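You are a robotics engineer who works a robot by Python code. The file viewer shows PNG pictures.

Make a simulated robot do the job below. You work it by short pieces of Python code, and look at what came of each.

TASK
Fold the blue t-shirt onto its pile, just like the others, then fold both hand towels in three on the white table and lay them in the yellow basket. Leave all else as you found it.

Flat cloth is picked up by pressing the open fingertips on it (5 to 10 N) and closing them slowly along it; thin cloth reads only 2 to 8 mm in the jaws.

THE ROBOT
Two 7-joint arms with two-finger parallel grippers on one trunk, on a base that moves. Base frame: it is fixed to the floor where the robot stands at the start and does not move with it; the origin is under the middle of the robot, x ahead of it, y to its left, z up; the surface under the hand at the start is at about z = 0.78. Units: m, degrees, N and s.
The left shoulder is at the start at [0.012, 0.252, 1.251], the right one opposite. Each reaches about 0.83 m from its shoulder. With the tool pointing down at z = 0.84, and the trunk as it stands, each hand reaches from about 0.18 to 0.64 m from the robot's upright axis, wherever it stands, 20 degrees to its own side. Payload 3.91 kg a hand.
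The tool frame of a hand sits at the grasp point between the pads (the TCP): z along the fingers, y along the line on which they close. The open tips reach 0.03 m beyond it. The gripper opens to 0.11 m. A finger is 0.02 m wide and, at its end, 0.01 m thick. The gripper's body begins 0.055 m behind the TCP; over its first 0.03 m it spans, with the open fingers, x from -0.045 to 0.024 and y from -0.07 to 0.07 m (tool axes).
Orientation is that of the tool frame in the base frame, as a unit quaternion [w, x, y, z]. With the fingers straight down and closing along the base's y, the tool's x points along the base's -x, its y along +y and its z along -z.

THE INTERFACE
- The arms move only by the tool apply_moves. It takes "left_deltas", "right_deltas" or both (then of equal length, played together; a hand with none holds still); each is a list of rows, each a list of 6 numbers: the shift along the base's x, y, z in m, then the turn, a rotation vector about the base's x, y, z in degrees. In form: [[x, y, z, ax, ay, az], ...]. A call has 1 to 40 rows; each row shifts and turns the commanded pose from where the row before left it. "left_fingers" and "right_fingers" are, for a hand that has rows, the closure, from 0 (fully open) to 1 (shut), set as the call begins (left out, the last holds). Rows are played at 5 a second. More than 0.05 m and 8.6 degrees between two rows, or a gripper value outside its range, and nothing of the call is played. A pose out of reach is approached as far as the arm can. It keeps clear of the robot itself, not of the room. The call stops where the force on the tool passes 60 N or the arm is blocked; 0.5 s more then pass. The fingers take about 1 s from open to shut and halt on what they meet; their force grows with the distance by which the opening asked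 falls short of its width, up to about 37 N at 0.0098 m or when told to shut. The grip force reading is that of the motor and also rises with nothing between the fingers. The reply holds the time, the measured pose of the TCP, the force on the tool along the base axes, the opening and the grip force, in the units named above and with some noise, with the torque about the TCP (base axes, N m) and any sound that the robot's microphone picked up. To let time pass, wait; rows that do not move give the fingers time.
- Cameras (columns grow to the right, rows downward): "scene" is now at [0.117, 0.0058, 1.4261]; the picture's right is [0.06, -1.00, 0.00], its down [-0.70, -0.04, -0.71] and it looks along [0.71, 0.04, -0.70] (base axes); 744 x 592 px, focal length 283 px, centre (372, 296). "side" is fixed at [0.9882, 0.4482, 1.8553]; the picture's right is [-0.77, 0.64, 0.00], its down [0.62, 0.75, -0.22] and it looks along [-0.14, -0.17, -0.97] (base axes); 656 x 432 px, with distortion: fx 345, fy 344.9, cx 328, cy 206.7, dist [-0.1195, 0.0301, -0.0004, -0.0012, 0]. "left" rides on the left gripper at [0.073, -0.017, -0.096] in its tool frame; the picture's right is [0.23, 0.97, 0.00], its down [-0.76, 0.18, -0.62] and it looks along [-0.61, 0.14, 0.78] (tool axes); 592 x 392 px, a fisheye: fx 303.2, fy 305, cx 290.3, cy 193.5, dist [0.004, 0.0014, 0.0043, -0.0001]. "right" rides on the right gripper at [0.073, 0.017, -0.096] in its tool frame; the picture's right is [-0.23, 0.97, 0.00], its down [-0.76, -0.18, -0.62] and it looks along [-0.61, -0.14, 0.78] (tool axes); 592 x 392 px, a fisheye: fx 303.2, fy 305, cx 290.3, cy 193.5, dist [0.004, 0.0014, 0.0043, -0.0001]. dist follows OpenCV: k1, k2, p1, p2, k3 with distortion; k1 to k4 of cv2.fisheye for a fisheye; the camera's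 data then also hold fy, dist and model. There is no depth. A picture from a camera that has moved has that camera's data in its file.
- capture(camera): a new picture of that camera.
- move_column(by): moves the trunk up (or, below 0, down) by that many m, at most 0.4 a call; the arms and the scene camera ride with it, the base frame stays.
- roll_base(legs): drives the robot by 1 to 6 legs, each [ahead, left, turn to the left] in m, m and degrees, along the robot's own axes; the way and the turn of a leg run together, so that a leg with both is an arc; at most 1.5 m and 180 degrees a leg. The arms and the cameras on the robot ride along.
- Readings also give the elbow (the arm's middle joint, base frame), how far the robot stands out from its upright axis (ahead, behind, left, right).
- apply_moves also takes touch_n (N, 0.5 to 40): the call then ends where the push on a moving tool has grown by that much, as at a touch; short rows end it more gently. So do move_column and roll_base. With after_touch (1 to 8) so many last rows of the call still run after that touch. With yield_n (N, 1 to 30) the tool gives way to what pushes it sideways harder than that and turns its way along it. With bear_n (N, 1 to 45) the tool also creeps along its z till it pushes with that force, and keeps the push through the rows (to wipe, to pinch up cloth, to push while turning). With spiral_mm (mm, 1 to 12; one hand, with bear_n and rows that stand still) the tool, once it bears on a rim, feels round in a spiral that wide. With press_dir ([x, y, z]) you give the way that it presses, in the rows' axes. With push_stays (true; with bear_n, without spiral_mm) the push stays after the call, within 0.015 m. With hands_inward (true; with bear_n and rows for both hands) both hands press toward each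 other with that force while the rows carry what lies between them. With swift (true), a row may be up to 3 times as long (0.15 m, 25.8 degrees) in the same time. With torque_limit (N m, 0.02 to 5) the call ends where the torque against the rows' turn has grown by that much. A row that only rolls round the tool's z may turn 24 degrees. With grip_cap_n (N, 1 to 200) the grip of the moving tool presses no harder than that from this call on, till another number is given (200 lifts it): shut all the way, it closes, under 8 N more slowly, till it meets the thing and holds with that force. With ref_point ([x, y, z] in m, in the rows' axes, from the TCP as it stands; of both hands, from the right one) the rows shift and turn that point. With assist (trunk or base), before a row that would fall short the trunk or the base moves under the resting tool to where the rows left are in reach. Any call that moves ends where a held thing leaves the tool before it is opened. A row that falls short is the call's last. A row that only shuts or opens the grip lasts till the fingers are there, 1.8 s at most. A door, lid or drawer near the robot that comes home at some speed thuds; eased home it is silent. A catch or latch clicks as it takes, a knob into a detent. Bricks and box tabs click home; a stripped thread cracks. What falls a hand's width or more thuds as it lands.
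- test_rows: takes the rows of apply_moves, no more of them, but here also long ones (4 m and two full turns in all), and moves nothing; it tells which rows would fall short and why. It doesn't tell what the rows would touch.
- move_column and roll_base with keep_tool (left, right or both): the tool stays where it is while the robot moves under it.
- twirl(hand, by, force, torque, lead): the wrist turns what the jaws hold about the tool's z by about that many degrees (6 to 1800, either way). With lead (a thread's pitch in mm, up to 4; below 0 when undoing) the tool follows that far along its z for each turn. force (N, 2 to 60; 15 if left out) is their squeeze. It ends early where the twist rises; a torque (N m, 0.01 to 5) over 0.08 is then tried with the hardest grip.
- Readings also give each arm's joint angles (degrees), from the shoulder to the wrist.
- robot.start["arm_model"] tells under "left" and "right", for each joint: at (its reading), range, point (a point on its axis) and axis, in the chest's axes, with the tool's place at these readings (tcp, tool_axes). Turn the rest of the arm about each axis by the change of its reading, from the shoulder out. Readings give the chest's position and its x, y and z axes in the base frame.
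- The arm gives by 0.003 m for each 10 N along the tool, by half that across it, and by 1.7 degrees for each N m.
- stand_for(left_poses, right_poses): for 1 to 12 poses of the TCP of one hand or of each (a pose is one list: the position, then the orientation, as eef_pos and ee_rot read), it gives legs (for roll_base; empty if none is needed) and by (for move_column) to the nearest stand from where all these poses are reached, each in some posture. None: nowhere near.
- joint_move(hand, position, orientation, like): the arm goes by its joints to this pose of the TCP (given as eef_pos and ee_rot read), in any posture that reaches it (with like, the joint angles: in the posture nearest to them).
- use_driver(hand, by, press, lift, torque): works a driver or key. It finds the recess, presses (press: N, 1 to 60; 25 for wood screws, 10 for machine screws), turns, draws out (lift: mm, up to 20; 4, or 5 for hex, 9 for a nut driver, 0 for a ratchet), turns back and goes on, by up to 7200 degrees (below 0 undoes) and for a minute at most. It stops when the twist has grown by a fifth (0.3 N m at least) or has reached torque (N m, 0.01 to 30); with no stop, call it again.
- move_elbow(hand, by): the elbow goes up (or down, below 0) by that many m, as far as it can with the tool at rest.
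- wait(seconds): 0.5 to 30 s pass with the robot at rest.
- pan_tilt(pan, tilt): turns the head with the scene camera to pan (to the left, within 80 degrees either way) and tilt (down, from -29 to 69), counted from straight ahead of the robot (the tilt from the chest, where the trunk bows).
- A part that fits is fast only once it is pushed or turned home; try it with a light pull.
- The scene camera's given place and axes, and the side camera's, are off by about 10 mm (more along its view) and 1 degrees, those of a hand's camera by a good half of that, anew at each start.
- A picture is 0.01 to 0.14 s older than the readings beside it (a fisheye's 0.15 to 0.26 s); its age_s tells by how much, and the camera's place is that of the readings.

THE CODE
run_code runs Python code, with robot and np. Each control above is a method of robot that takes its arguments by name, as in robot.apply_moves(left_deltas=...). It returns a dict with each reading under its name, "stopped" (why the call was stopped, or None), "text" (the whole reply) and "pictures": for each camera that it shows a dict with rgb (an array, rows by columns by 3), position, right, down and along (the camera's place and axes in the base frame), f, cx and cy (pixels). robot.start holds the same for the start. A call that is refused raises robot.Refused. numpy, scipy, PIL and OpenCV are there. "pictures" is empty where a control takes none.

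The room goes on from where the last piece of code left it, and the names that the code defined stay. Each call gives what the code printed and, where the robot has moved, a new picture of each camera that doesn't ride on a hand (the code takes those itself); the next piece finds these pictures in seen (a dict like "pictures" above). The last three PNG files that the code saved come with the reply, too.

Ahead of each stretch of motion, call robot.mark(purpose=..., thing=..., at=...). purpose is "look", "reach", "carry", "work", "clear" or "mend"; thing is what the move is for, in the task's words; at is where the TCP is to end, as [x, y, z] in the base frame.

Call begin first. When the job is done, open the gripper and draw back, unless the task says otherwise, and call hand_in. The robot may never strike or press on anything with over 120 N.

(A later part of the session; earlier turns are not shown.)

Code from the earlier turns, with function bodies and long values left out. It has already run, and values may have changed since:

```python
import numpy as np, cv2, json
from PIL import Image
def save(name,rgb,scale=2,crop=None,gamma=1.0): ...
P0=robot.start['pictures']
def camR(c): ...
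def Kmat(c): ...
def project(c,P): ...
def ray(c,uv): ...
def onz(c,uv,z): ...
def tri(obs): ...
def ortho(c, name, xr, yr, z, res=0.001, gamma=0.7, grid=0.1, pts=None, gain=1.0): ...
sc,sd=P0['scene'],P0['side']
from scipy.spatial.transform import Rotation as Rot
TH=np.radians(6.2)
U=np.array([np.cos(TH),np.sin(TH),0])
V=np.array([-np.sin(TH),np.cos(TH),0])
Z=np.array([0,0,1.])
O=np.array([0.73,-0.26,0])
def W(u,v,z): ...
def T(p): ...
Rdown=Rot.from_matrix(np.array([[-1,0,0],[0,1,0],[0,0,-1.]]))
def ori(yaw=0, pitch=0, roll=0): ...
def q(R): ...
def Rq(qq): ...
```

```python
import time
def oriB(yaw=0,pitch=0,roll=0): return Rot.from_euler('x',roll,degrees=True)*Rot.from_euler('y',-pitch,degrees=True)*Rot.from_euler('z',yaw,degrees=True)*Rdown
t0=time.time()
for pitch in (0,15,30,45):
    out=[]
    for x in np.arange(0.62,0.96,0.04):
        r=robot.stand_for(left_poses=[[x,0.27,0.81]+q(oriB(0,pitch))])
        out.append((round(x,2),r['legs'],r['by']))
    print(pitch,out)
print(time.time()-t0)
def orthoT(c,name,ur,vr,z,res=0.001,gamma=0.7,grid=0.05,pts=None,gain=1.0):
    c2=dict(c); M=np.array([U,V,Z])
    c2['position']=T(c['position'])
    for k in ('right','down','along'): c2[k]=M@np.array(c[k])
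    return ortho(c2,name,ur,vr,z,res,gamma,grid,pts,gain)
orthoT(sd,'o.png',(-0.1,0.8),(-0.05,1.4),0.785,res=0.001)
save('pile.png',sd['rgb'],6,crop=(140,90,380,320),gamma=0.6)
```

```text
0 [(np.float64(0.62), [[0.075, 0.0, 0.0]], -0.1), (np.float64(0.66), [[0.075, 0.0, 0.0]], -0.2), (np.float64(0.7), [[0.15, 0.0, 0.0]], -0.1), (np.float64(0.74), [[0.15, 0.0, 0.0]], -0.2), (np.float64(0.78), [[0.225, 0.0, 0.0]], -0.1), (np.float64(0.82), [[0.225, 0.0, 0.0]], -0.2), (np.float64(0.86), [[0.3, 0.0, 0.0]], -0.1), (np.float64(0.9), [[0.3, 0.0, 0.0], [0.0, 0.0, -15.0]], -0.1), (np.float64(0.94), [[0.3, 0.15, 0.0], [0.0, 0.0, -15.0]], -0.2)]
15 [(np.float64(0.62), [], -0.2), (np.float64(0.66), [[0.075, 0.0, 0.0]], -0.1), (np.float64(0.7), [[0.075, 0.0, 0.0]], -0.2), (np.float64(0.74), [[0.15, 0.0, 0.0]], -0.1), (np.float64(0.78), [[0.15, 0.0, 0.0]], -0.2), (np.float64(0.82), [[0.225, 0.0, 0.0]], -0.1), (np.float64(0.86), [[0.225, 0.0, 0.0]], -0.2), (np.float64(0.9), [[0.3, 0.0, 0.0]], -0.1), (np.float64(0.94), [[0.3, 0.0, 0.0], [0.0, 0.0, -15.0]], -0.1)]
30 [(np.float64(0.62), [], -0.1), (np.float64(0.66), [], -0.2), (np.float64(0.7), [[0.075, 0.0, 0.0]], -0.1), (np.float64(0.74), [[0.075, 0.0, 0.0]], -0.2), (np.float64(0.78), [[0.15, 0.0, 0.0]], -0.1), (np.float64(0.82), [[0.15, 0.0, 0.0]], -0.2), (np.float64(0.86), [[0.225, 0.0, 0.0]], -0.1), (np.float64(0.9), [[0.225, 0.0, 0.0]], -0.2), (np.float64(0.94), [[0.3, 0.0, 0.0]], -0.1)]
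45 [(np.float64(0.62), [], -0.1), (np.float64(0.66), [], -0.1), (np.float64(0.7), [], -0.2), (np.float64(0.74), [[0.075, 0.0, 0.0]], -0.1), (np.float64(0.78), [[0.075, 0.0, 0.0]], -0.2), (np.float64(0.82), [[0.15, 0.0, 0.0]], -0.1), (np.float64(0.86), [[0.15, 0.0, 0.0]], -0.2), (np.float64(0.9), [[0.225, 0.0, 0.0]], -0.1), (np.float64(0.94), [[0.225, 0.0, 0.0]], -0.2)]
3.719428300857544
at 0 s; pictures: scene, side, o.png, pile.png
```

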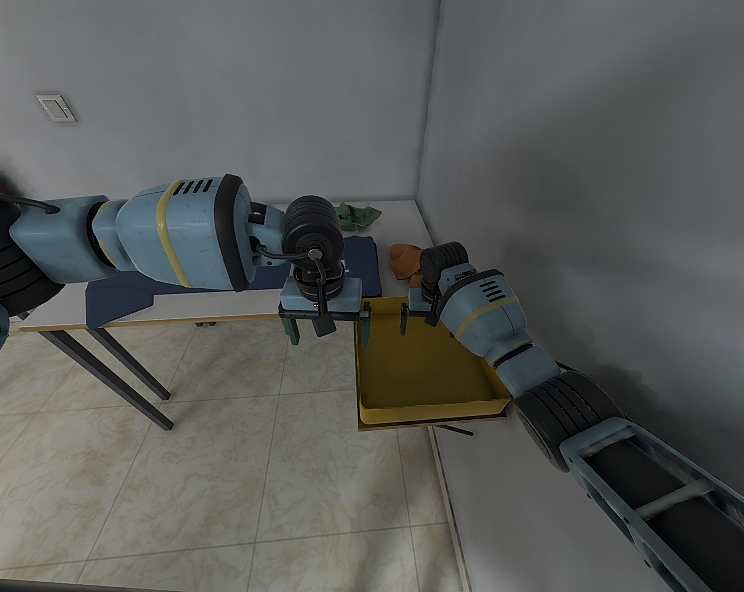

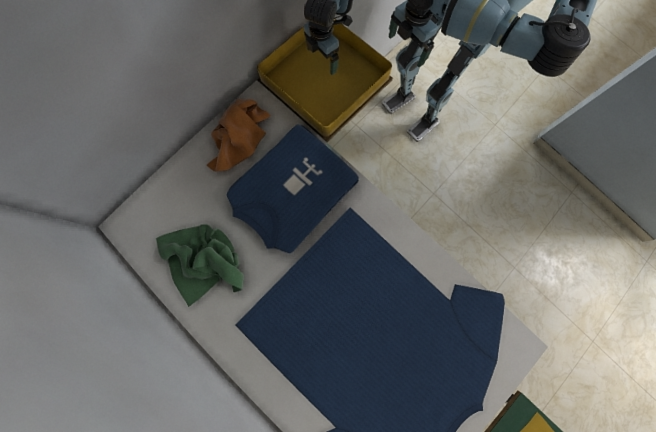

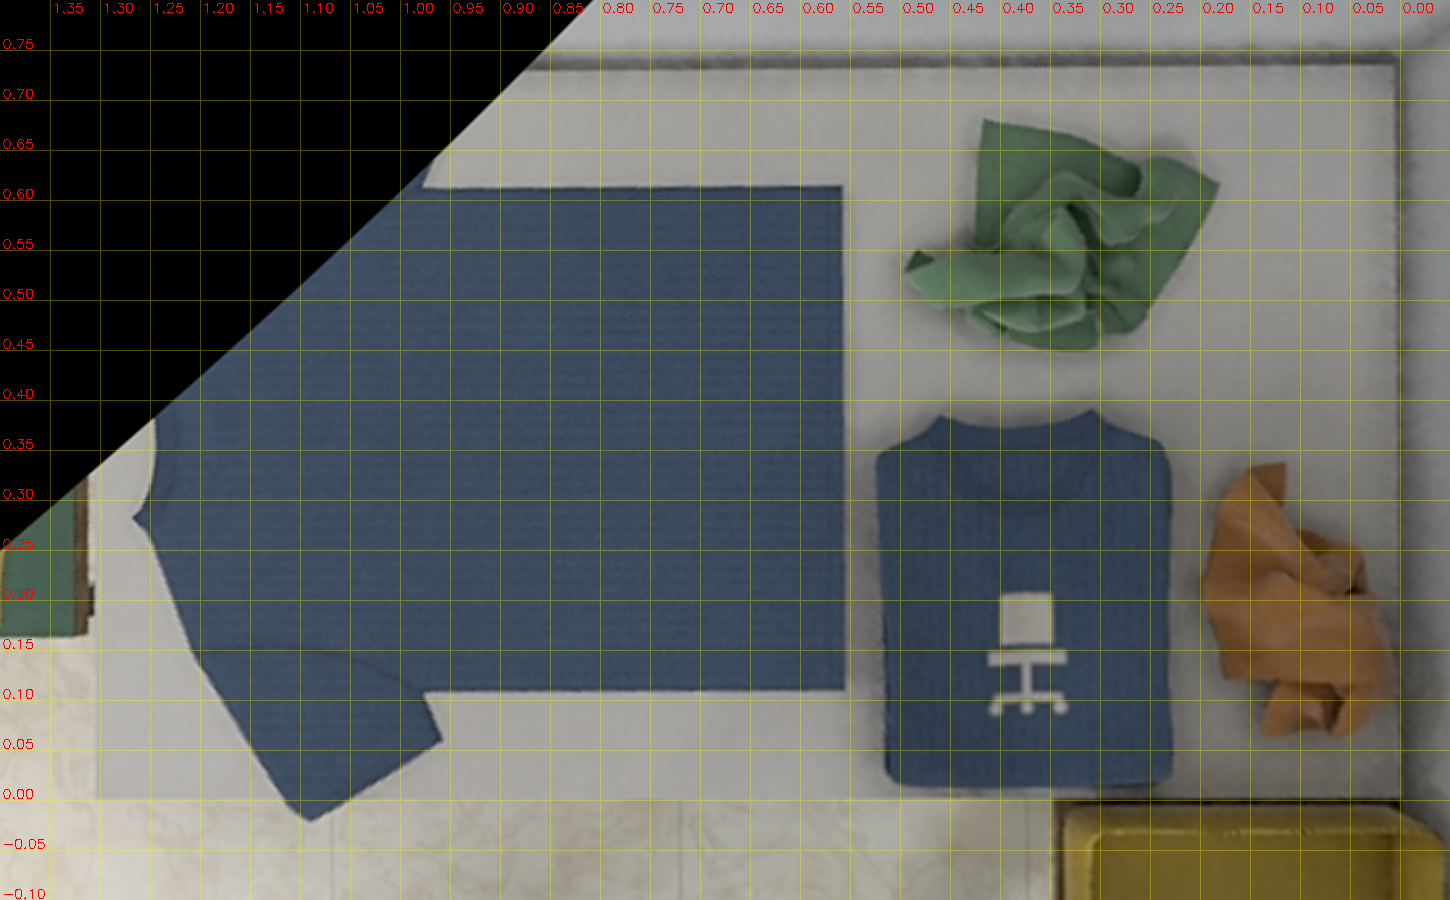

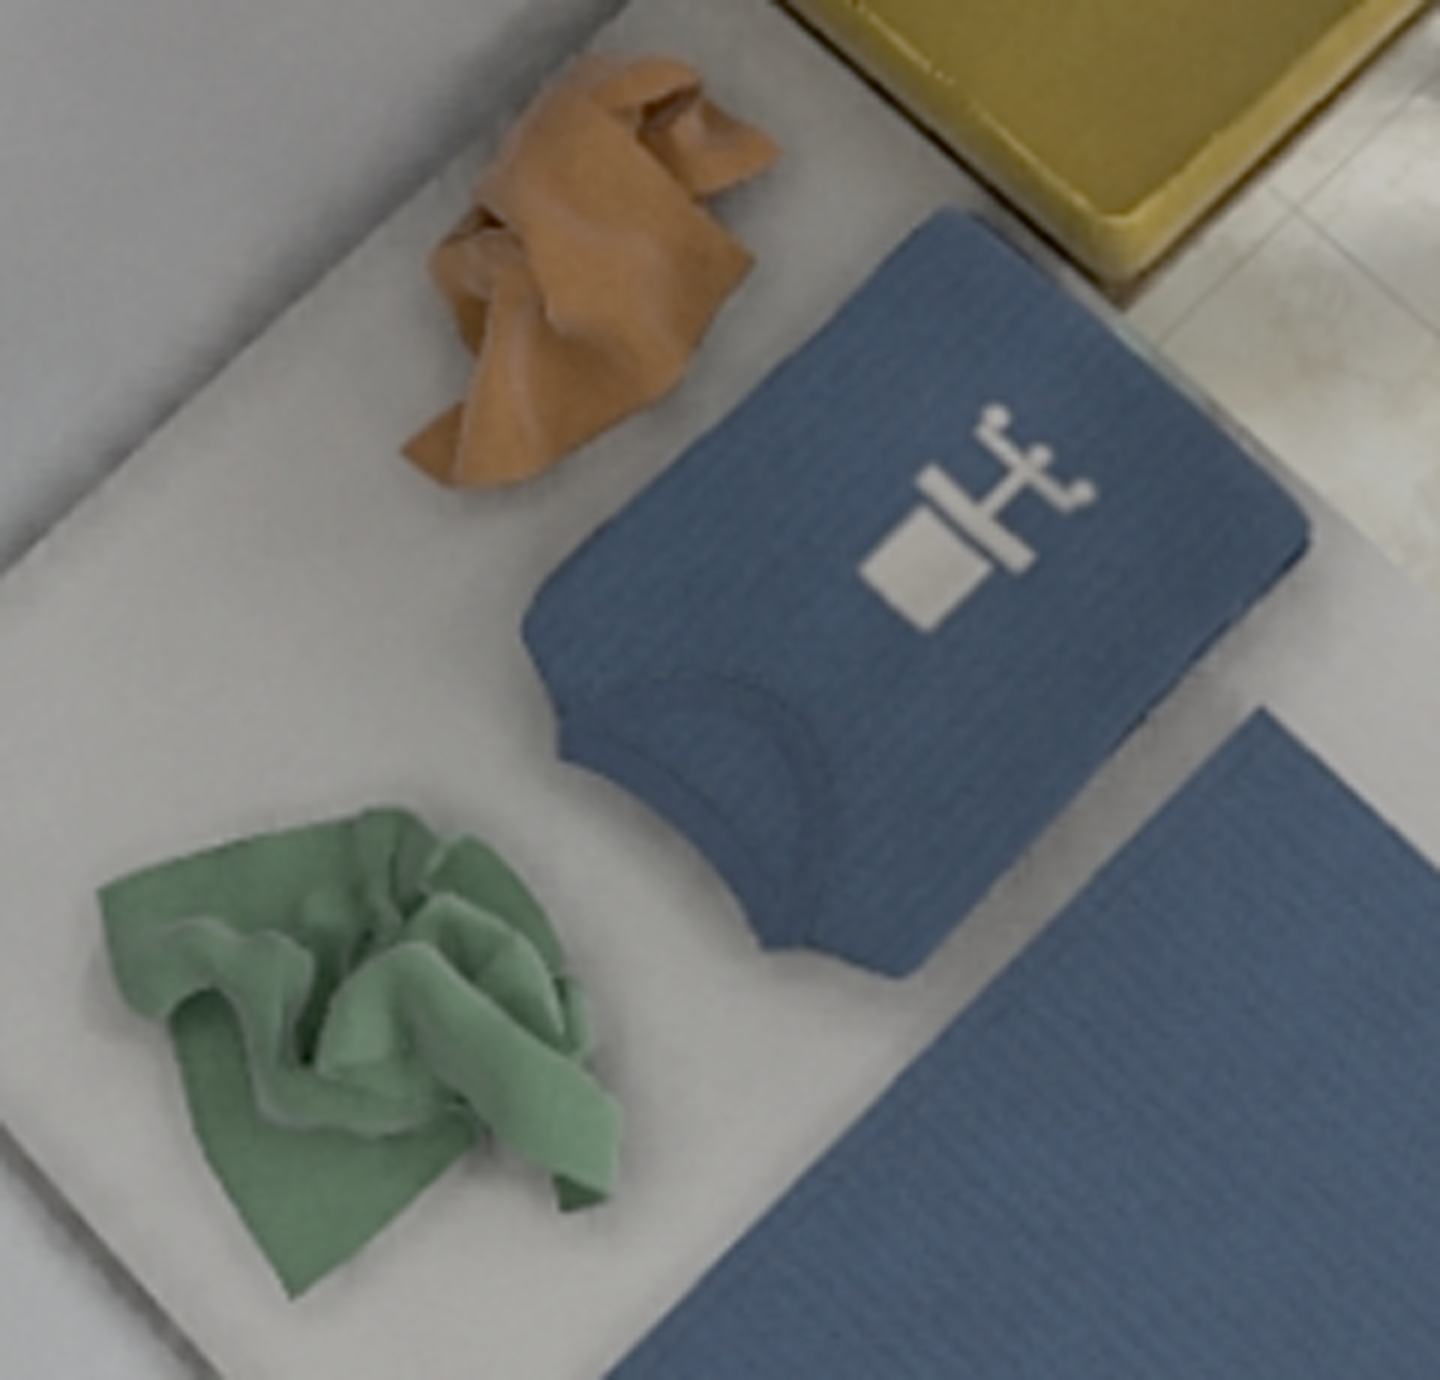

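```python
AM=robot.start['arm_model']
S=robot.start
def fk(hand,qd):
    m=AM[hand]; R=np.eye(3); t=np.zeros(3); pts=[]; axs=[]
    for i in range(7):
        p=np.array(m['point'][i]); a=np.array(m['axis'][i]); a=a/np.linalg.norm(a)
        pts.append(R@p+t); axs.append(R@a)
        Ri=Rot.from_rotvec(a*np.radians(qd[i]-m['at'][i])).as_matrix()
        t=R@(p-Ri@p)+t; R=R@Ri
    return R@np.array(m['tcp'])+t, R@np.array(m['tool_axes']).T, np.array(pts), np.array(axs)
def chest(s): return np.array(s['chest position']), np.array(s['chest axes']).T
for h in ('left','right'):
    p,R,pts,_=fk(h,S[h+'_joint angles']); cp,cR=chest(S)
    print(h,cR@p+cp,S[h+'_eef_pos'],(cR@R).round(2).tolist(),cR@pts[3]+cp)
def ik(hand,pos,R,ch,q0,iters=80):
    cp,cR=ch; pt=cR.T@(np.array(pos)-cp); Rt=cR.T@R.as_matrix()
    lo,hi=np.array(AM[hand]['range']).T; qd=np.array(q0,float); mid=(lo+hi)/2
    for it in range(iters):
        p,Rc,pts,axs=fk(hand,qd)
        e=np.r_[pt-p,0.3*Rot.from_matrix(Rt@Rc.T).as_rotvec()]
        J=np.r_[np.cross(axs,p-pts).T,0.3*axs.T]
        Ji=J.T@np.linalg.inv(J@J.T+1e-4*np.eye(6))
        g=-((qd-mid)/((hi-lo)/2))**5*0.3
        dq=Ji@e+((np.eye(7)-Ji@J)@g if it<iters-15 else 0)
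        dq=np.degrees(dq); dq*=min(1,12/max(1e-9,np.abs(dq).max()))
        qd=np.clip(qd+dq,lo+1,hi-1)
    p,Rc,pts,axs=fk(hand,qd)
    return qd,np.linalg.norm(pt-p),np.degrees(np.linalg.norm(Rot.from_matrix(Rt@Rc.T).as_rotvec())),cR@pts[3]+cp
ch=(np.array([0.02,0,1.13]),Rot.from_euler('y',15,degrees=True).as_matrix())
for h,sg,q0s in (('left',1,[S['left_joint angles'],[61,0,32,56,-25,-100,-26],[61,10,-32,56,25,-100,26]]),('right',-1,[S['right_joint angles']])):
  for q0 in q0s:
    print(h,q0)
    for pos,o in (([0.2,0.25,0.81],(0,0)),([0.4,0.25,0.81],(0,0)),([0.4,0.25,0.81],(0,-35)),([0.65,0.25,0.81],(0,30)),([0.4,0.25,0.81],(90,0)),([0.4,0.25,0.81],(-90,0))):
        pos=np.array(pos)*[1,sg,1]
        qd,e,ea,el=ik(h,pos,oriB(*o),ch,q0)
        print('  ',pos,o,qd.round(0),round(e,3),round(ea,1),el.round(2))
```

```text
left [0.4248 0.0928 1.0558] [0.4246, 0.0931, 1.0557] [[-1.0, -0.0, 0.01], [-0.0, 1.0, 0.0], [-0.01, 0.0, -1.0]] [0.3195 0.382  1.2732]
right [ 0.5694 -0.1139  0.9098] [0.5695, -0.1141, 0.9098] [[-1.0, 0.0, 0.0], [0.0, 1.0, -0.0], [-0.0, -0.0, -1.0]] [ 0.2896 -0.2387  1.0646]
left [104.6, 28.0, -96.8, 104.2, -87.3, 84.5, -103.9]
   [0.2  0.25 0.81] (0, 0) [  68.   71.  -91.  143. -128.   86.  -95.] 0.074 12.0 [0.15 0.56 1.04]
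   [0.4  0.25 0.81] (0, 0) [  90.   55.  -96.  118. -106.   79. -115.] 0.0 0.0 [0.25 0.51 1.07]
   [0.4  0.25 0.81] (0, -35) [  94.   42. -102.   90.  -72.   95. -133.] 0.0 0.0 [0.3  0.45 1.07]
   [0.65 0.25 0.81] (0, 30) [  96.   36. -101.   77. -119.   52. -125.] 0.0 0.0 [0.32 0.42 1.07]
   [0.4  0.25 0.81] (90, 0) [  89.   55.  -93.  118. -106.   80.  -26.] 0.0 0.0 [0.24 0.51 1.06]
   [0.4  0.25 0.81] (-90, 0) [ 117.   49. -128.  118.  -97.   61. -171.] 0.0 30.3 [0.28 0.49 1.15]
left [61, 0, 32, 56, -25, -100, -26]
   [0.2  0.25 0.81] (0, 0) [  -1.  -22.   11.  143.  -30. -114.  -40.] 0.073 12.9 [-0.02  0.13  0.82]
   [0.4  0.25 0.81] (0, 0) [  36.  -22.   21.  119.  -41. -114.  -38.] 0.073 14.2 [0.18 0.14 0.84]
   [0.4  0.25 0.81] (0, -35) [  62.  -22.   52.   96.  -88. -114.  -54.] 0.169 20.8 [0.28 0.15 0.92]
   [0.65 0.25 0.81] (0, 30) [ 56.  19. -27.  77.  22. -80.  21.] 0.0 0.0 [0.27 0.35 0.9 ]
   [0.4  0.25 0.81] (90, 0) [  36.  -22.   21.  119.  -41. -114.   52.] 0.073 14.2 [0.18 0.14 0.84]
   [0.4  0.25 0.81] (-90, 0) [  55.   49.  -52.  118.   61. -101.  -34.] 0.0 0.0 [0.21 0.49 0.96]
left [61, 10, -32, 56, 25, -100, 26]
   [0.2  0.25 0.81] (0, 0) [ 55.  71. -77. 143.  52. -89.  82.] 0.072 12.0 [0.13 0.56 1.02]
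   [0.4  0.25 0.81] (0, 0) [ 84.  55. -87. 118.  72. -83.  63.] 0.0 0.0 [0.24 0.51 1.05]
   [0.4  0.25 0.81] (0, -35) [  93.   42. -100.   90.  107.  -96.   47.] 0.0 0.0 [0.3  0.45 1.06]
   [0.65 0.25 0.81] (0, 30) [ 67.  30. -52.  77.  38. -72.  35.] 0.0 0.0 [0.29 0.4  0.95]
   [0.4  0.25 0.81] (90, 0) [ 70.  54. -70. 118.  68. -91. 150.] 0.0 0.0 [0.22 0.5  1.01]
   [0.4  0.25 0.81] (-90, 0) [ 84.  55. -88. 118.  72. -82. -26.] 0.0 0.0 [0.24 0.51 1.05]
right [61.5, 0.5, -32.4, 56.0, 25.5, -101.7, 26.6]
   [ 0.2  -0.25  0.81] (0, 0) [ 55.  71. -77. 143.  52. -89.  82.] 0.072 12.0 [ 0.13 -0.56  1.02]
   [ 0.4  -0.25  0.81] (0, 0) [ 84.  55. -87. 118.  72. -83.  63.] 0.0 0.0 [ 0.24 -0.51  1.05]
   [ 0.4  -0.25  0.81] (0, -35) [  93.   42. -100.   90.  107.  -96.   47.] 0.0 0.0 [ 0.3  -0.45  1.06]
   [ 0.65 -0.25  0.81] (0, 30) [ 66.  30. -51.  77.  37. -72.  35.] 0.0 0.0 [ 0.29 -0.4   0.95]
   [ 0.4  -0.25  0.81] (90, 0) [ 84.  55. -88. 118.  72. -82. -26.] 0.0 0.0 [ 0.24 -0.51  1.05]
   [ 0.4  -0.25  0.81] (-90, 0) [ 70.  54. -70. 118.  68. -91. 150.] 0.0 0.0 [ 0.22 -0.5   1.01]
at 0 s; pictures: none, as the robot has not moved
```

```python
from scipy.spatial.transform import Slerp
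from scipy.interpolate import PchipInterpolator
ST=dict(robot.start)
def upd(r,show=True):
    global ST
    for k,v in r.items():
        if k not in('pictures',): ST[k]=v
    if show: rep(r)
    return r
def rep(r=None):
    s=ST
    if r is not None and r.get('stopped'): print('STOPPED:',r['stopped'])
    for h in ('left','right'):
        print(' ',h[0],'T',T(s[h+'_eef_pos']),'F',np.round(s[h+'_ft_force'],1),'w %.4f g %.1f'%(s[h+'_width'],s[h+'_grasp_force']),'q',np.round(s[h+'_joint angles']).astype(int).tolist())
    if r is not None:
        known=('time','left_','right_','trunk travel','robot x','stands out','chest','head pan')
        for l in r['text'].split('\n'):
            if l.strip() and not l.startswith(known): print('  >>',l)
def pose(h): return T(ST[h+'_eef_pos']),Rq(ST[h+'_ee_rot'])
def basepose():
    x,y,hd=ST['robot x, y, heading']; t=T([x,y,0]); return t[0],t[1],hd-np.degrees(TH)
def leg_to(u,v,hdT,frm=None):
    if frm is None: x,y,hd=ST['robot x, y, heading']
    else: x,y,_=W(frm[0],frm[1],0); hd=frm[2]+np.degrees(TH)
    d=W(u,v,0)[:2]-[x,y]; a=np.radians(hd); dth=np.radians(hdT+np.degrees(TH)-hd)
    d=np.array([[np.cos(a),np.sin(a)],[-np.sin(a),np.cos(a)]])@d
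    if abs(dth)>1e-4:
        M=np.array([[np.sin(dth),-(1-np.cos(dth))],[1-np.cos(dth),np.sin(dth)]])/dth; d=np.linalg.solve(M,d)
    return [float(d[0]),float(d[1]),float(np.degrees(dth))]
def plan(paths,speed=0.2,rspeed=36,n=None,ease=True):
    # paths: {hand:[(posT,R or None),...]} equal counts of waypoints; a smooth curve through them
    hs=list(paths); K=len(paths[hs[0]]); P={};Rs={}
    for h in hs:
        p,R=pose(h); ps=[p]; rs=[R]
        for pp,RR in paths[h]:
            ps.append(np.array(pp,float) if pp is not None else ps[-1]); rs.append(RR if RR is not None else rs[-1])
        P[h]=np.array(ps); Rs[h]=Rot.concatenate(rs)
    dur=[max(max(np.linalg.norm(P[h][i+1]-P[h][i])/speed,np.degrees((Rs[h][i+1]*Rs[h][i].inv()).magnitude())/rspeed,1e-3) for h in hs) for i in range(K)]
    t=np.r_[0,np.cumsum(dur)]
    N=n or max(2,int(np.ceil(t[-1]*5))+(1 if ease else 0))
    while True:
        w=np.ones(N)
        if ease and N>=4: w[0]=w[-1]=0.5
        s=np.r_[0,np.cumsum(w)]/w.sum()*t[-1]; s[-1]=t[-1]
        out={};ok=True
        for h in hs:
            pp=PchipInterpolator(t,P[h])(s); rr=Slerp(t,Rs[h])(s)
            pw=np.array([W(*x) for x in pp])
            rows=np.c_[np.diff(pw,axis=0),np.degrees((rr[1:]*rr[:-1].inv()).as_rotvec())]
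            if np.linalg.norm(rows[:,:3],axis=1).max()>0.049 or np.linalg.norm(rows[:,3:],axis=1).max()>8.4: ok=False
            out[h+'_deltas']=rows.tolist()
        if ok: return out
        N+=1
def test(paths,**k):
    rows=plan(paths,**k); r=robot.test_rows(**rows); print('test',len(list(rows.values())[0]),'rows:',r['text']); return r
def go(paths,speed=0.2,rspeed=36,n=None,ease=True,show=True,hold=0,**kw):
    rows=plan(paths,speed,rspeed,n,ease)
    for k in rows: rows[k]+= [[0]*6]*hold
    N=len(list(rows.values())[0])
    for i in range(0,N,40):
        r=robot.apply_moves(**{k:v[i:i+40] for k,v in rows.items()},**kw); upd(r,False)
        if r['stopped']: break
    if show: rep(r)
    return r
def mark(purpose,thing,at): robot.mark(purpose=purpose,thing=thing,at=[float(x) for x in W(*at)])
mark('reach','blue t-shirt',(0.125,0.59,0.81))
p,R=pose('right')
go({'right':[(p+[0,0.02,0.06],None)]})
leg=leg_to(-0.33,0.83,0); print(leg)
r=upd(robot.roll_base(legs=[leg])); print(basepose(),r['text'])
```

```text
l T [-0.2656  0.3841  1.0556] F [-0.1  0.   0. ] w 0.1098 g 0.1 q [105, 28, -97, 104, -87, 84, -104]
  r T [-0.1437  0.182   0.9703] F [-0.1 -0.1 -0.1] w 0.1098 g 0.0 q [65, -1, -31, 60, 26, -110, 29]
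  >> right joints allow a turn about the tool's z of: [150.0, -210.0]
[0.3456452057977399, 0.5125690291403187, 5.9]
  l T [0.1002 0.9445 1.0557] F [ 0.  -0.2  0.1] w 0.1098 g 0.1 q [105, 28, -97, 104, -87, 84, -104]
  r T [0.2448 0.7592 0.97  ] F [ 0.  -0.2 -0.1] w 0.1098 g 0.1 q [65, -1, -31, 60, 26, -110, 29]
(np.float64(-0.3229232083245108), np.float64(0.8478345130539359), np.float64(0.7999999999999998)) time: 6.3
left_eef_pos: [0.7276, 0.6898, 1.0557]
left_ee_rot: [0.003, -0.063, 0.998, 0.001]
left_ft_force: [0.0, -0.2, 0.1]
left_moment: [0.02, -0.01, 0.0]
left_width: 0.1098
left_grasp_force: 0.1
left_joint angles: [104.6, 28.0, -96.8, 104.2, -87.3, 84.5, -103.9]
left_elbow: [0.5881, 0.9651, 1.2729]
right_eef_pos: [0.8914, 0.5212, 0.97]
right_ee_rot: [0.001, -0.06, 0.998, -0.003]
right_ft_force: [0.0, -0.2, -0.1]
right_moment: [0.02, 0.0, 0.01]
right_width: 0.1098
right_grasp_force: 0.1
right_joint angles: [65.1, -1.3, -31.4, 60.2, 26.0, -109.6, 29.4]
right_elbow: [0.6431, 0.356, 1.083]
trunk travel left (down, up): [-0.504, 0.011]
robot x, y, heading: [0.3174, 0.548, 7.0]
stands out: [0.62, 0.28, 0.44, 0.32]
chest position: [0.3099, 0.5454, 1.2542]
chest axes: [[0.9784, 0.1189, -0.1693], [-0.1206, 0.9927, 0.0004], [0.1681, 0.02, 0.9856]]
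head pan, tilt: [3.6, 44.6]
at 6 s; pictures: scene, side
```

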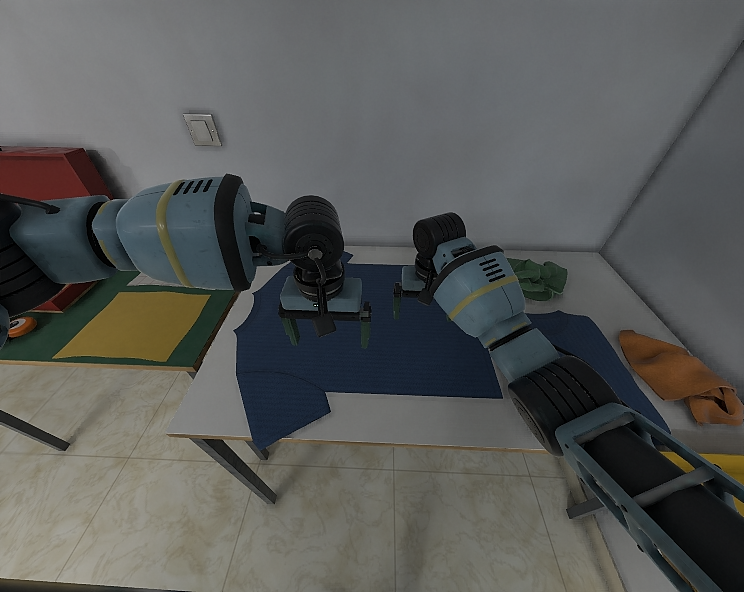

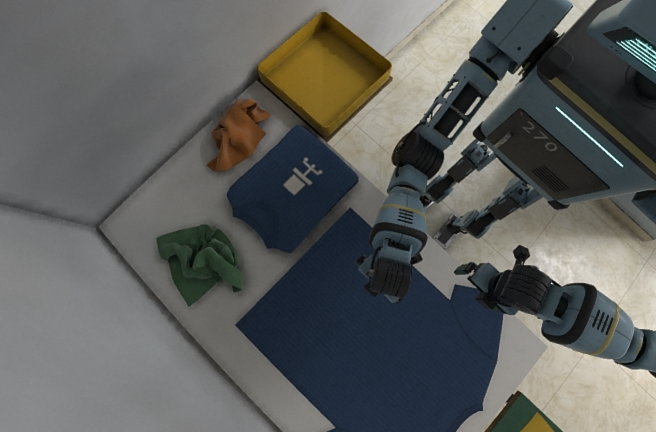

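```python
sc1=seen['scene']; sd1=seen['side']
save('a.png',sc1['rgb'],5,crop=(0,130,280,400),gamma=0.65)
orthoT(sc1,'b.png',(-0.1,0.85),(-0.05,1.4),0.785,res=0.001,gamma=0.6)
c=robot.capture(camera='left'); print(c.keys()); cl=c['pictures']['left']
save('c.png',cl['rgb'],2,gamma=0.7)
```

```text
dict_keys(['stopped', 'text', 'taken', 'pictures'])
at 6 s; pictures: a.png, b.png, c.png
```

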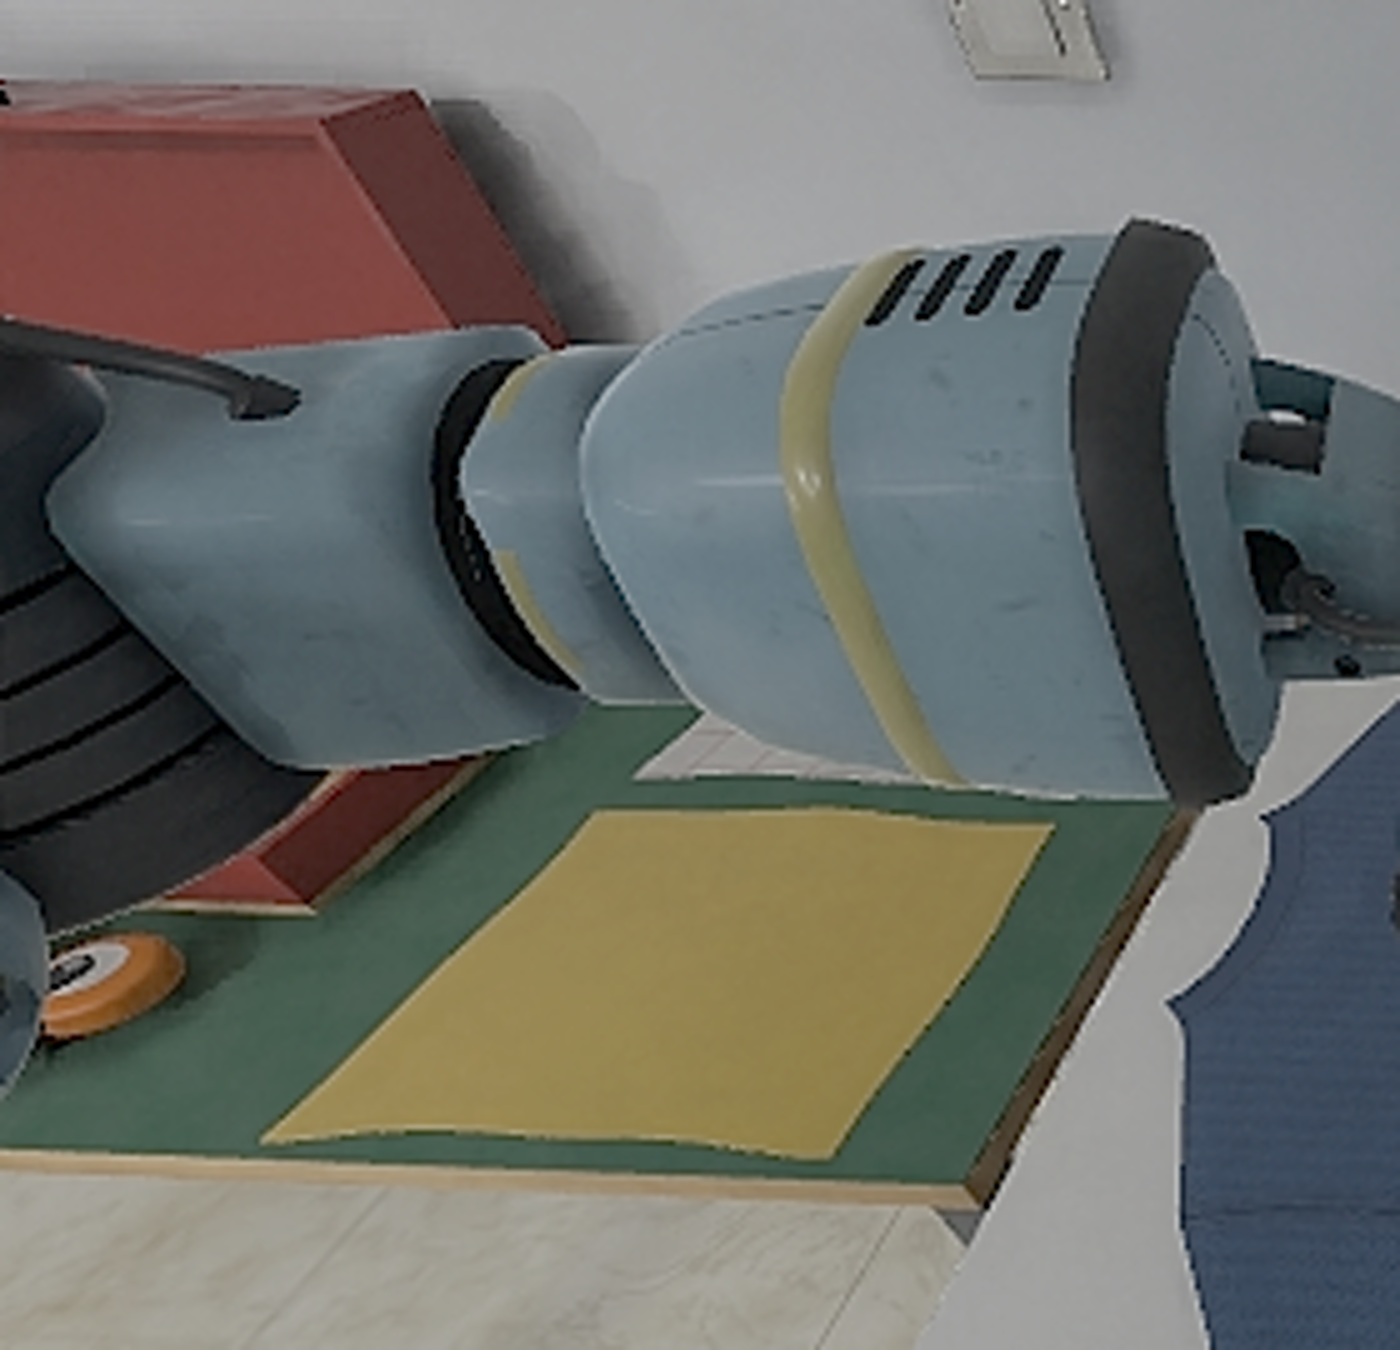

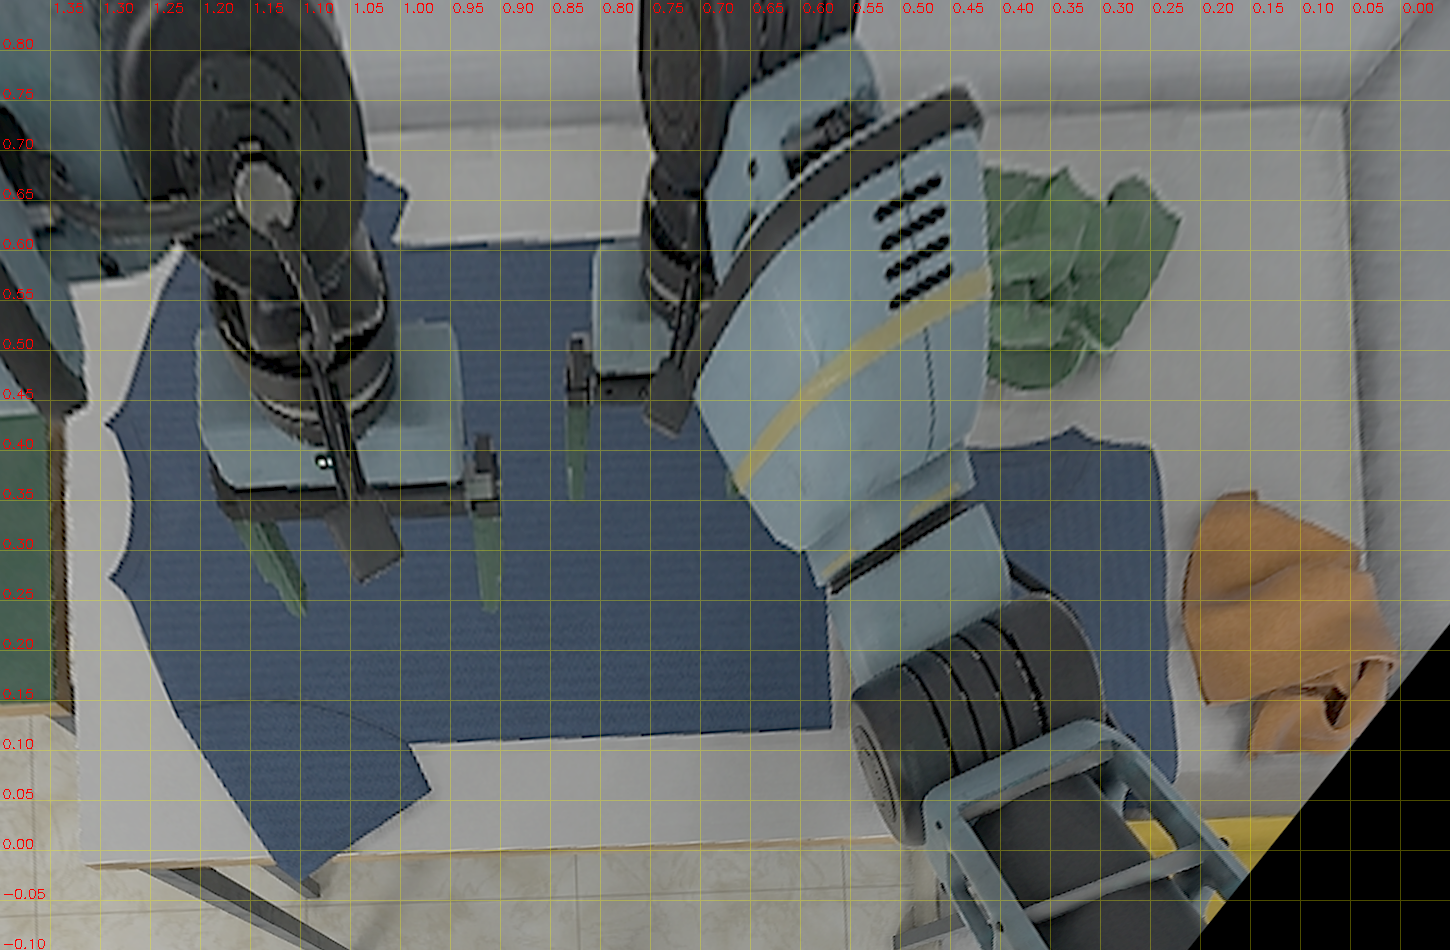

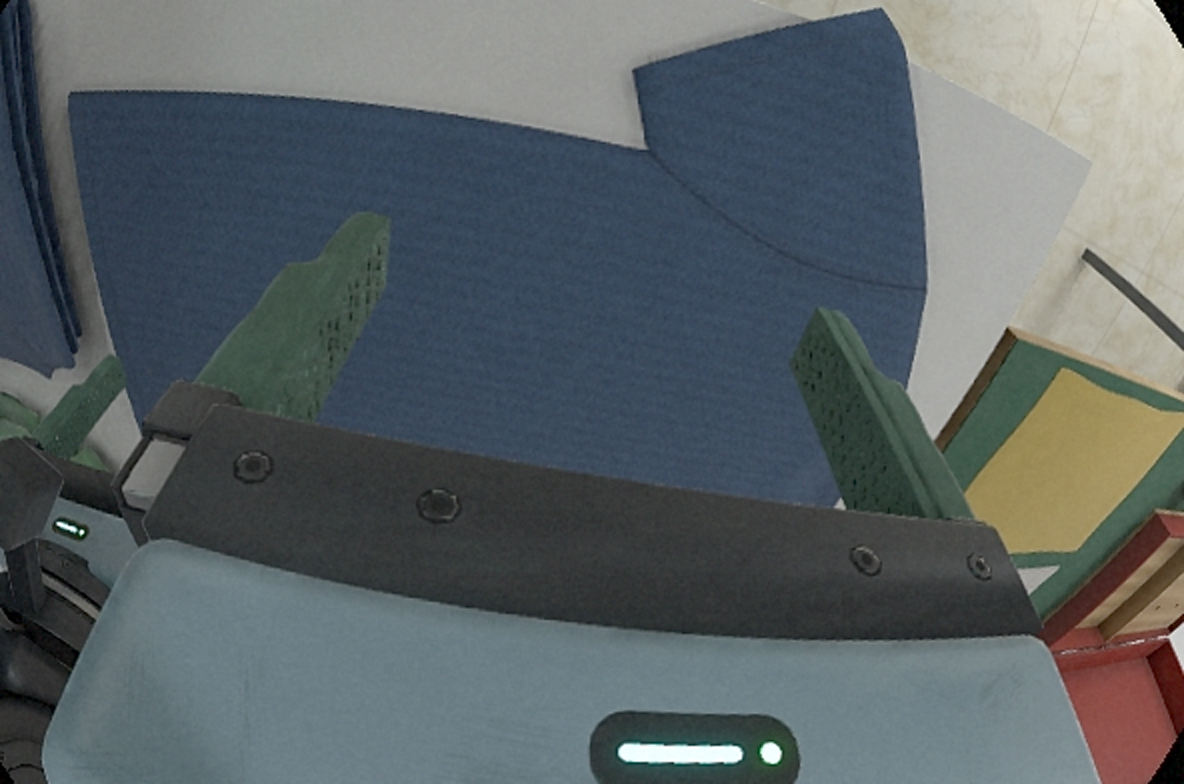

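```python
def cl_(w): return float(np.clip(1-w/0.11,0,1))
def cap(h): return robot.capture(camera=h)['pictures'][h]
pa={'left':[((0.045,1.06,0.89),ori())],'right':[((0.135,0.60,0.89),ori())]}
test(pa)
mark('reach','blue t-shirt',(0.125,0.59,0.81))
go(pa,left_fingers=cl_(0.05),right_fingers=cl_(0.05),hold=1)
cl=cap('left');cr=cap('right')
a=orthoT(cl,'a.png',(-0.1,0.25),(0.85,1.35),0.785,res=0.0005)
a=orthoT(cr,'b.png',(-0.1,0.25),(0.35,0.85),0.785,res=0.0005)
Image.fromarray(np.hstack([cl['rgb'],cr['rgb']])).save('c.png')
```

```text
test 7 rows: every row is in reach
  l T [0.0456 1.0605 0.8902] F [0.  0.  0.2] w 0.0498 g 0.1 q [90, 46, -109, 114, -108, 70, -108]
  r T [0.1353 0.6003 0.8903] F [-0.1  0.   0. ] w 0.0502 g 0.1 q [43, 31, -36, 96, 44, -106, 35]
  >> left joints allow a turn about the tool's z of: [60.0, -290.0]
  >> right joints allow a turn about the tool's z of: [150.0, -220.0]
at 8 s; pictures: scene, side, a.png, b.png, c.png
```

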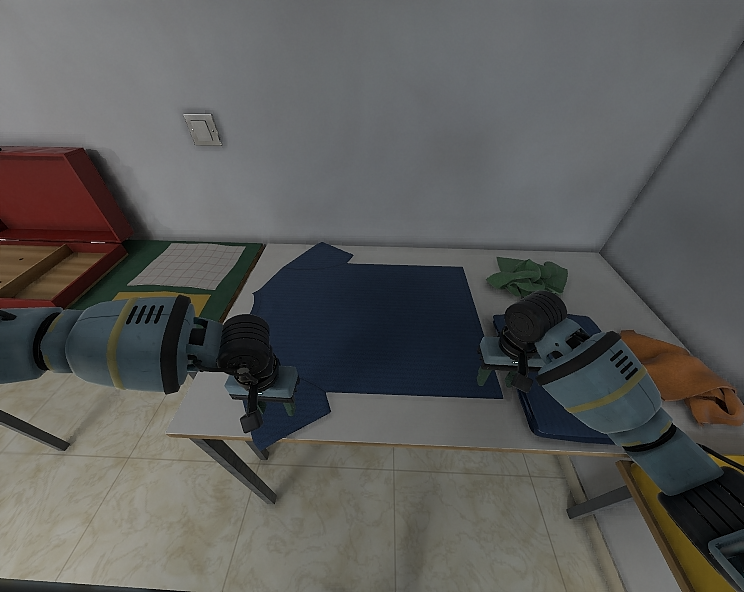

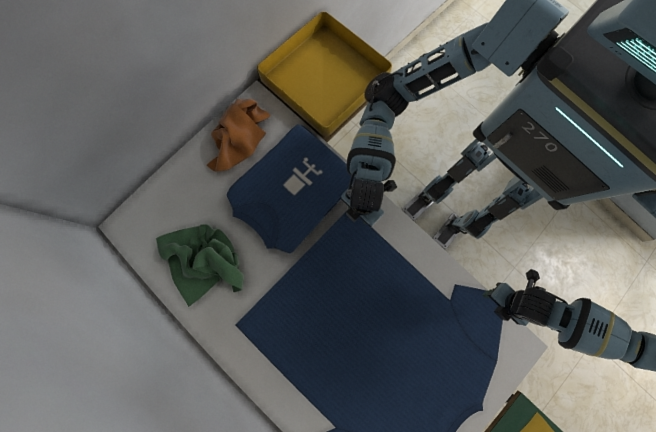

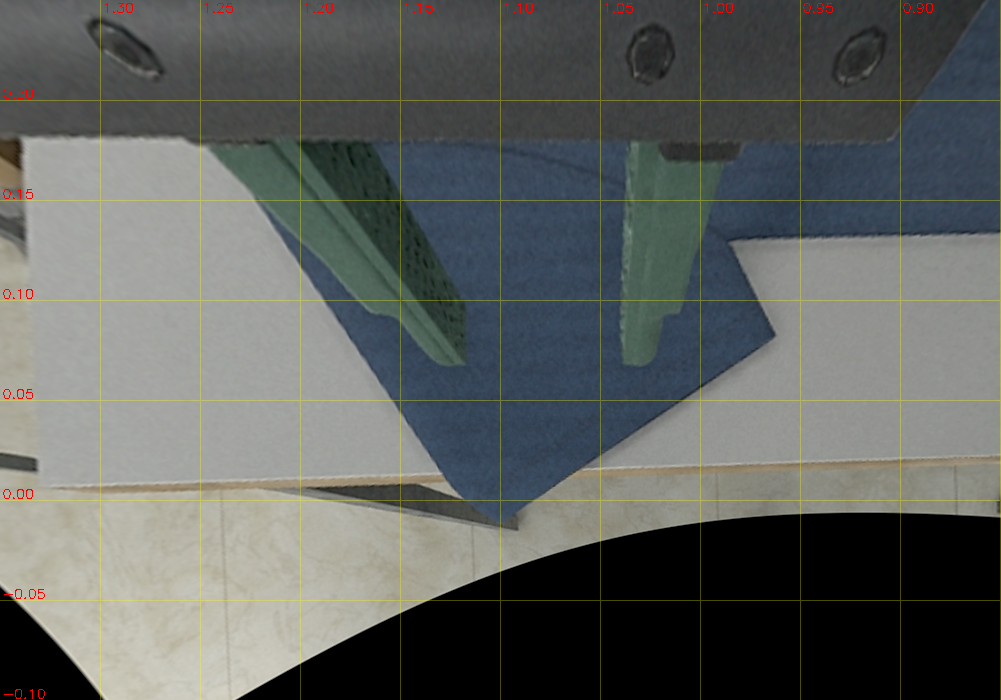

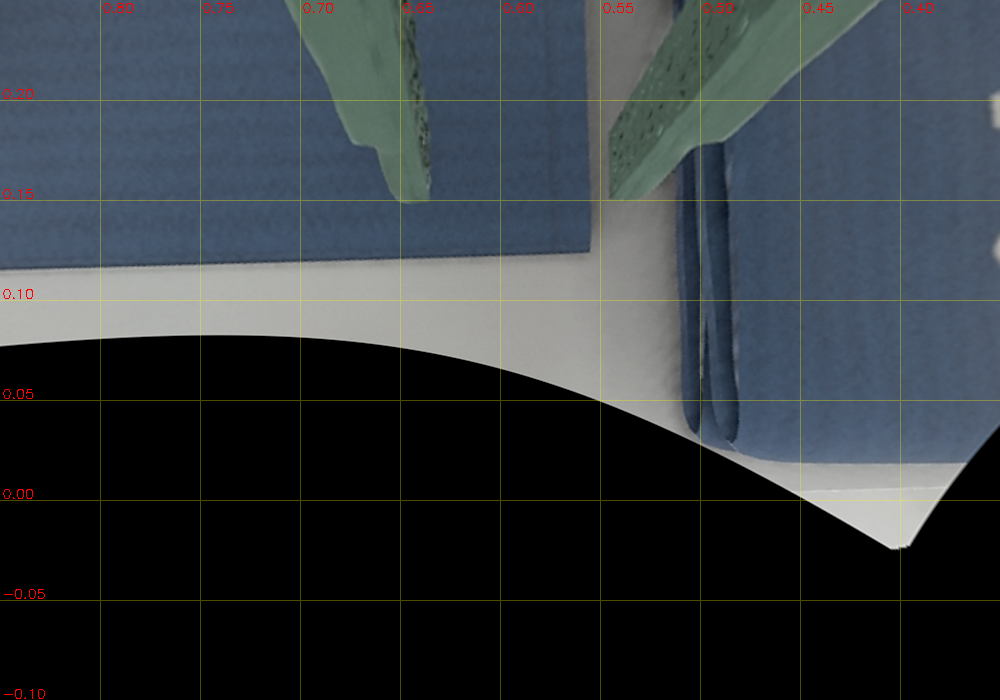

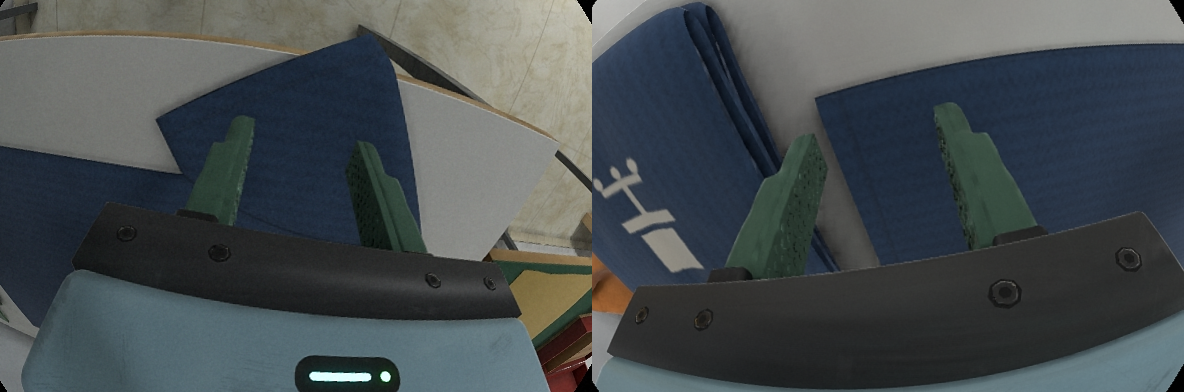

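```python
def rowT(d,rv=(0,0,0)): 
    w=d[0]*U+d[1]*V+d[2]*Z; return [float(x) for x in w]+list(rv)
def press(hs,f=7,n=4,**kw):
    r=robot.apply_moves(**{h+'_deltas':[[0]*6]*n for h in hs},bear_n=f,press_dir=[0,0,-1],**kw); return upd(r)
def both_pics(name='c.png',scale=1.3,gamma=0.7):
    global cl,cr
    cl=cap('left');cr=cap('right'); save(name,np.hstack([cl['rgb'],cr['rgb']]),scale,gamma=gamma)
go({'left':[((0.045,1.06,0.842),ori())],'right':[((0.136,0.593,0.842),ori())]},speed=0.1)
r=press(['left','right']); print(r['text'])
both_pics()
```

```text
l T [0.0445 1.06   0.8416] F [-0.2  0.   0.2] w 0.0498 g 0.0 q [84, 44, -110, 109, -113, 65, -108]
  r T [0.1361 0.5928 0.841 ] F [ 0.4  0.  -0.1] w 0.0502 g 0.1 q [40, 30, -37, 90, 41, -98, 33]
  >> left joints allow a turn about the tool's z of: [70.0, -330.0]
  >> right joints allow a turn about the tool's z of: [180.0, -220.0]
  l T [0.0444 1.0604 0.8336] F [0.6 0.5 6.3] w 0.0498 g 0.4 q [83, 43, -111, 108, -114, 64, -108]
  r T [0.136  0.593  0.8334] F [-0.7 -0.5  7.6] w 0.0502 g 0.1 q [40, 30, -37, 89, 41, -97, 32]
  >> left joints allow a turn about the tool's z of: [70.0, -330.0]
  >> right joints allow a turn about the tool's z of: [180.0, -220.0]
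time: 10.8
left_eef_pos: [0.6596, 0.799, 0.8336]
left_ee_rot: [0.004, -0.053, 0.999, -0.002]
left_ft_force: [0.6, 0.5, 6.3]
left_mean force: [0.32, 0.05, 1.88]
left_moment: [0.09, 0.0, -0.01]
left_width: 0.0498
left_grasp_force: 0.4
left_joint angles: [83.2, 43.4, -110.6, 107.9, -113.6, 64.2, -108.5]
left_elbow: [0.52, 1.0349, 1.1659]
right_eef_pos: [0.8012, 0.3442, 0.8334]
right_ee_rot: [0.001, -0.052, 0.999, -0.001]
right_ft_force: [-0.7, -0.5, 7.6]
right_mean force: [-0.21, -0.32, 2.58]
right_moment: [-0.19, -0.05, -0.02]
right_width: 0.0502
right_grasp_force: 0.1
right_joint angles: [40.1, 30.0, -37.3, 89.1, 40.7, -97.4, 32.3]
right_elbow: [0.548, 0.1699, 1.0061]
left joints allow a turn about the tool's z of: [70.0, -330.0]
right joints allow a turn about the tool's z of: [180.0, -220.0]
trunk travel left (down, up): [-0.504, 0.011]
robot x, y, heading: [0.3175, 0.5483, 7.0]
stands out: [0.5, 0.28, 0.53, 0.48]
chest position: [0.3094, 0.5462, 1.254]
chest axes: [[0.9785, 0.1188, -0.1686], [-0.1206, 0.9927, -0.0001], [0.1673, 0.0204, 0.9857]]
head pan, tilt: [3.6, 44.6]
at 11 s; pictures: scene, side, c.png
```

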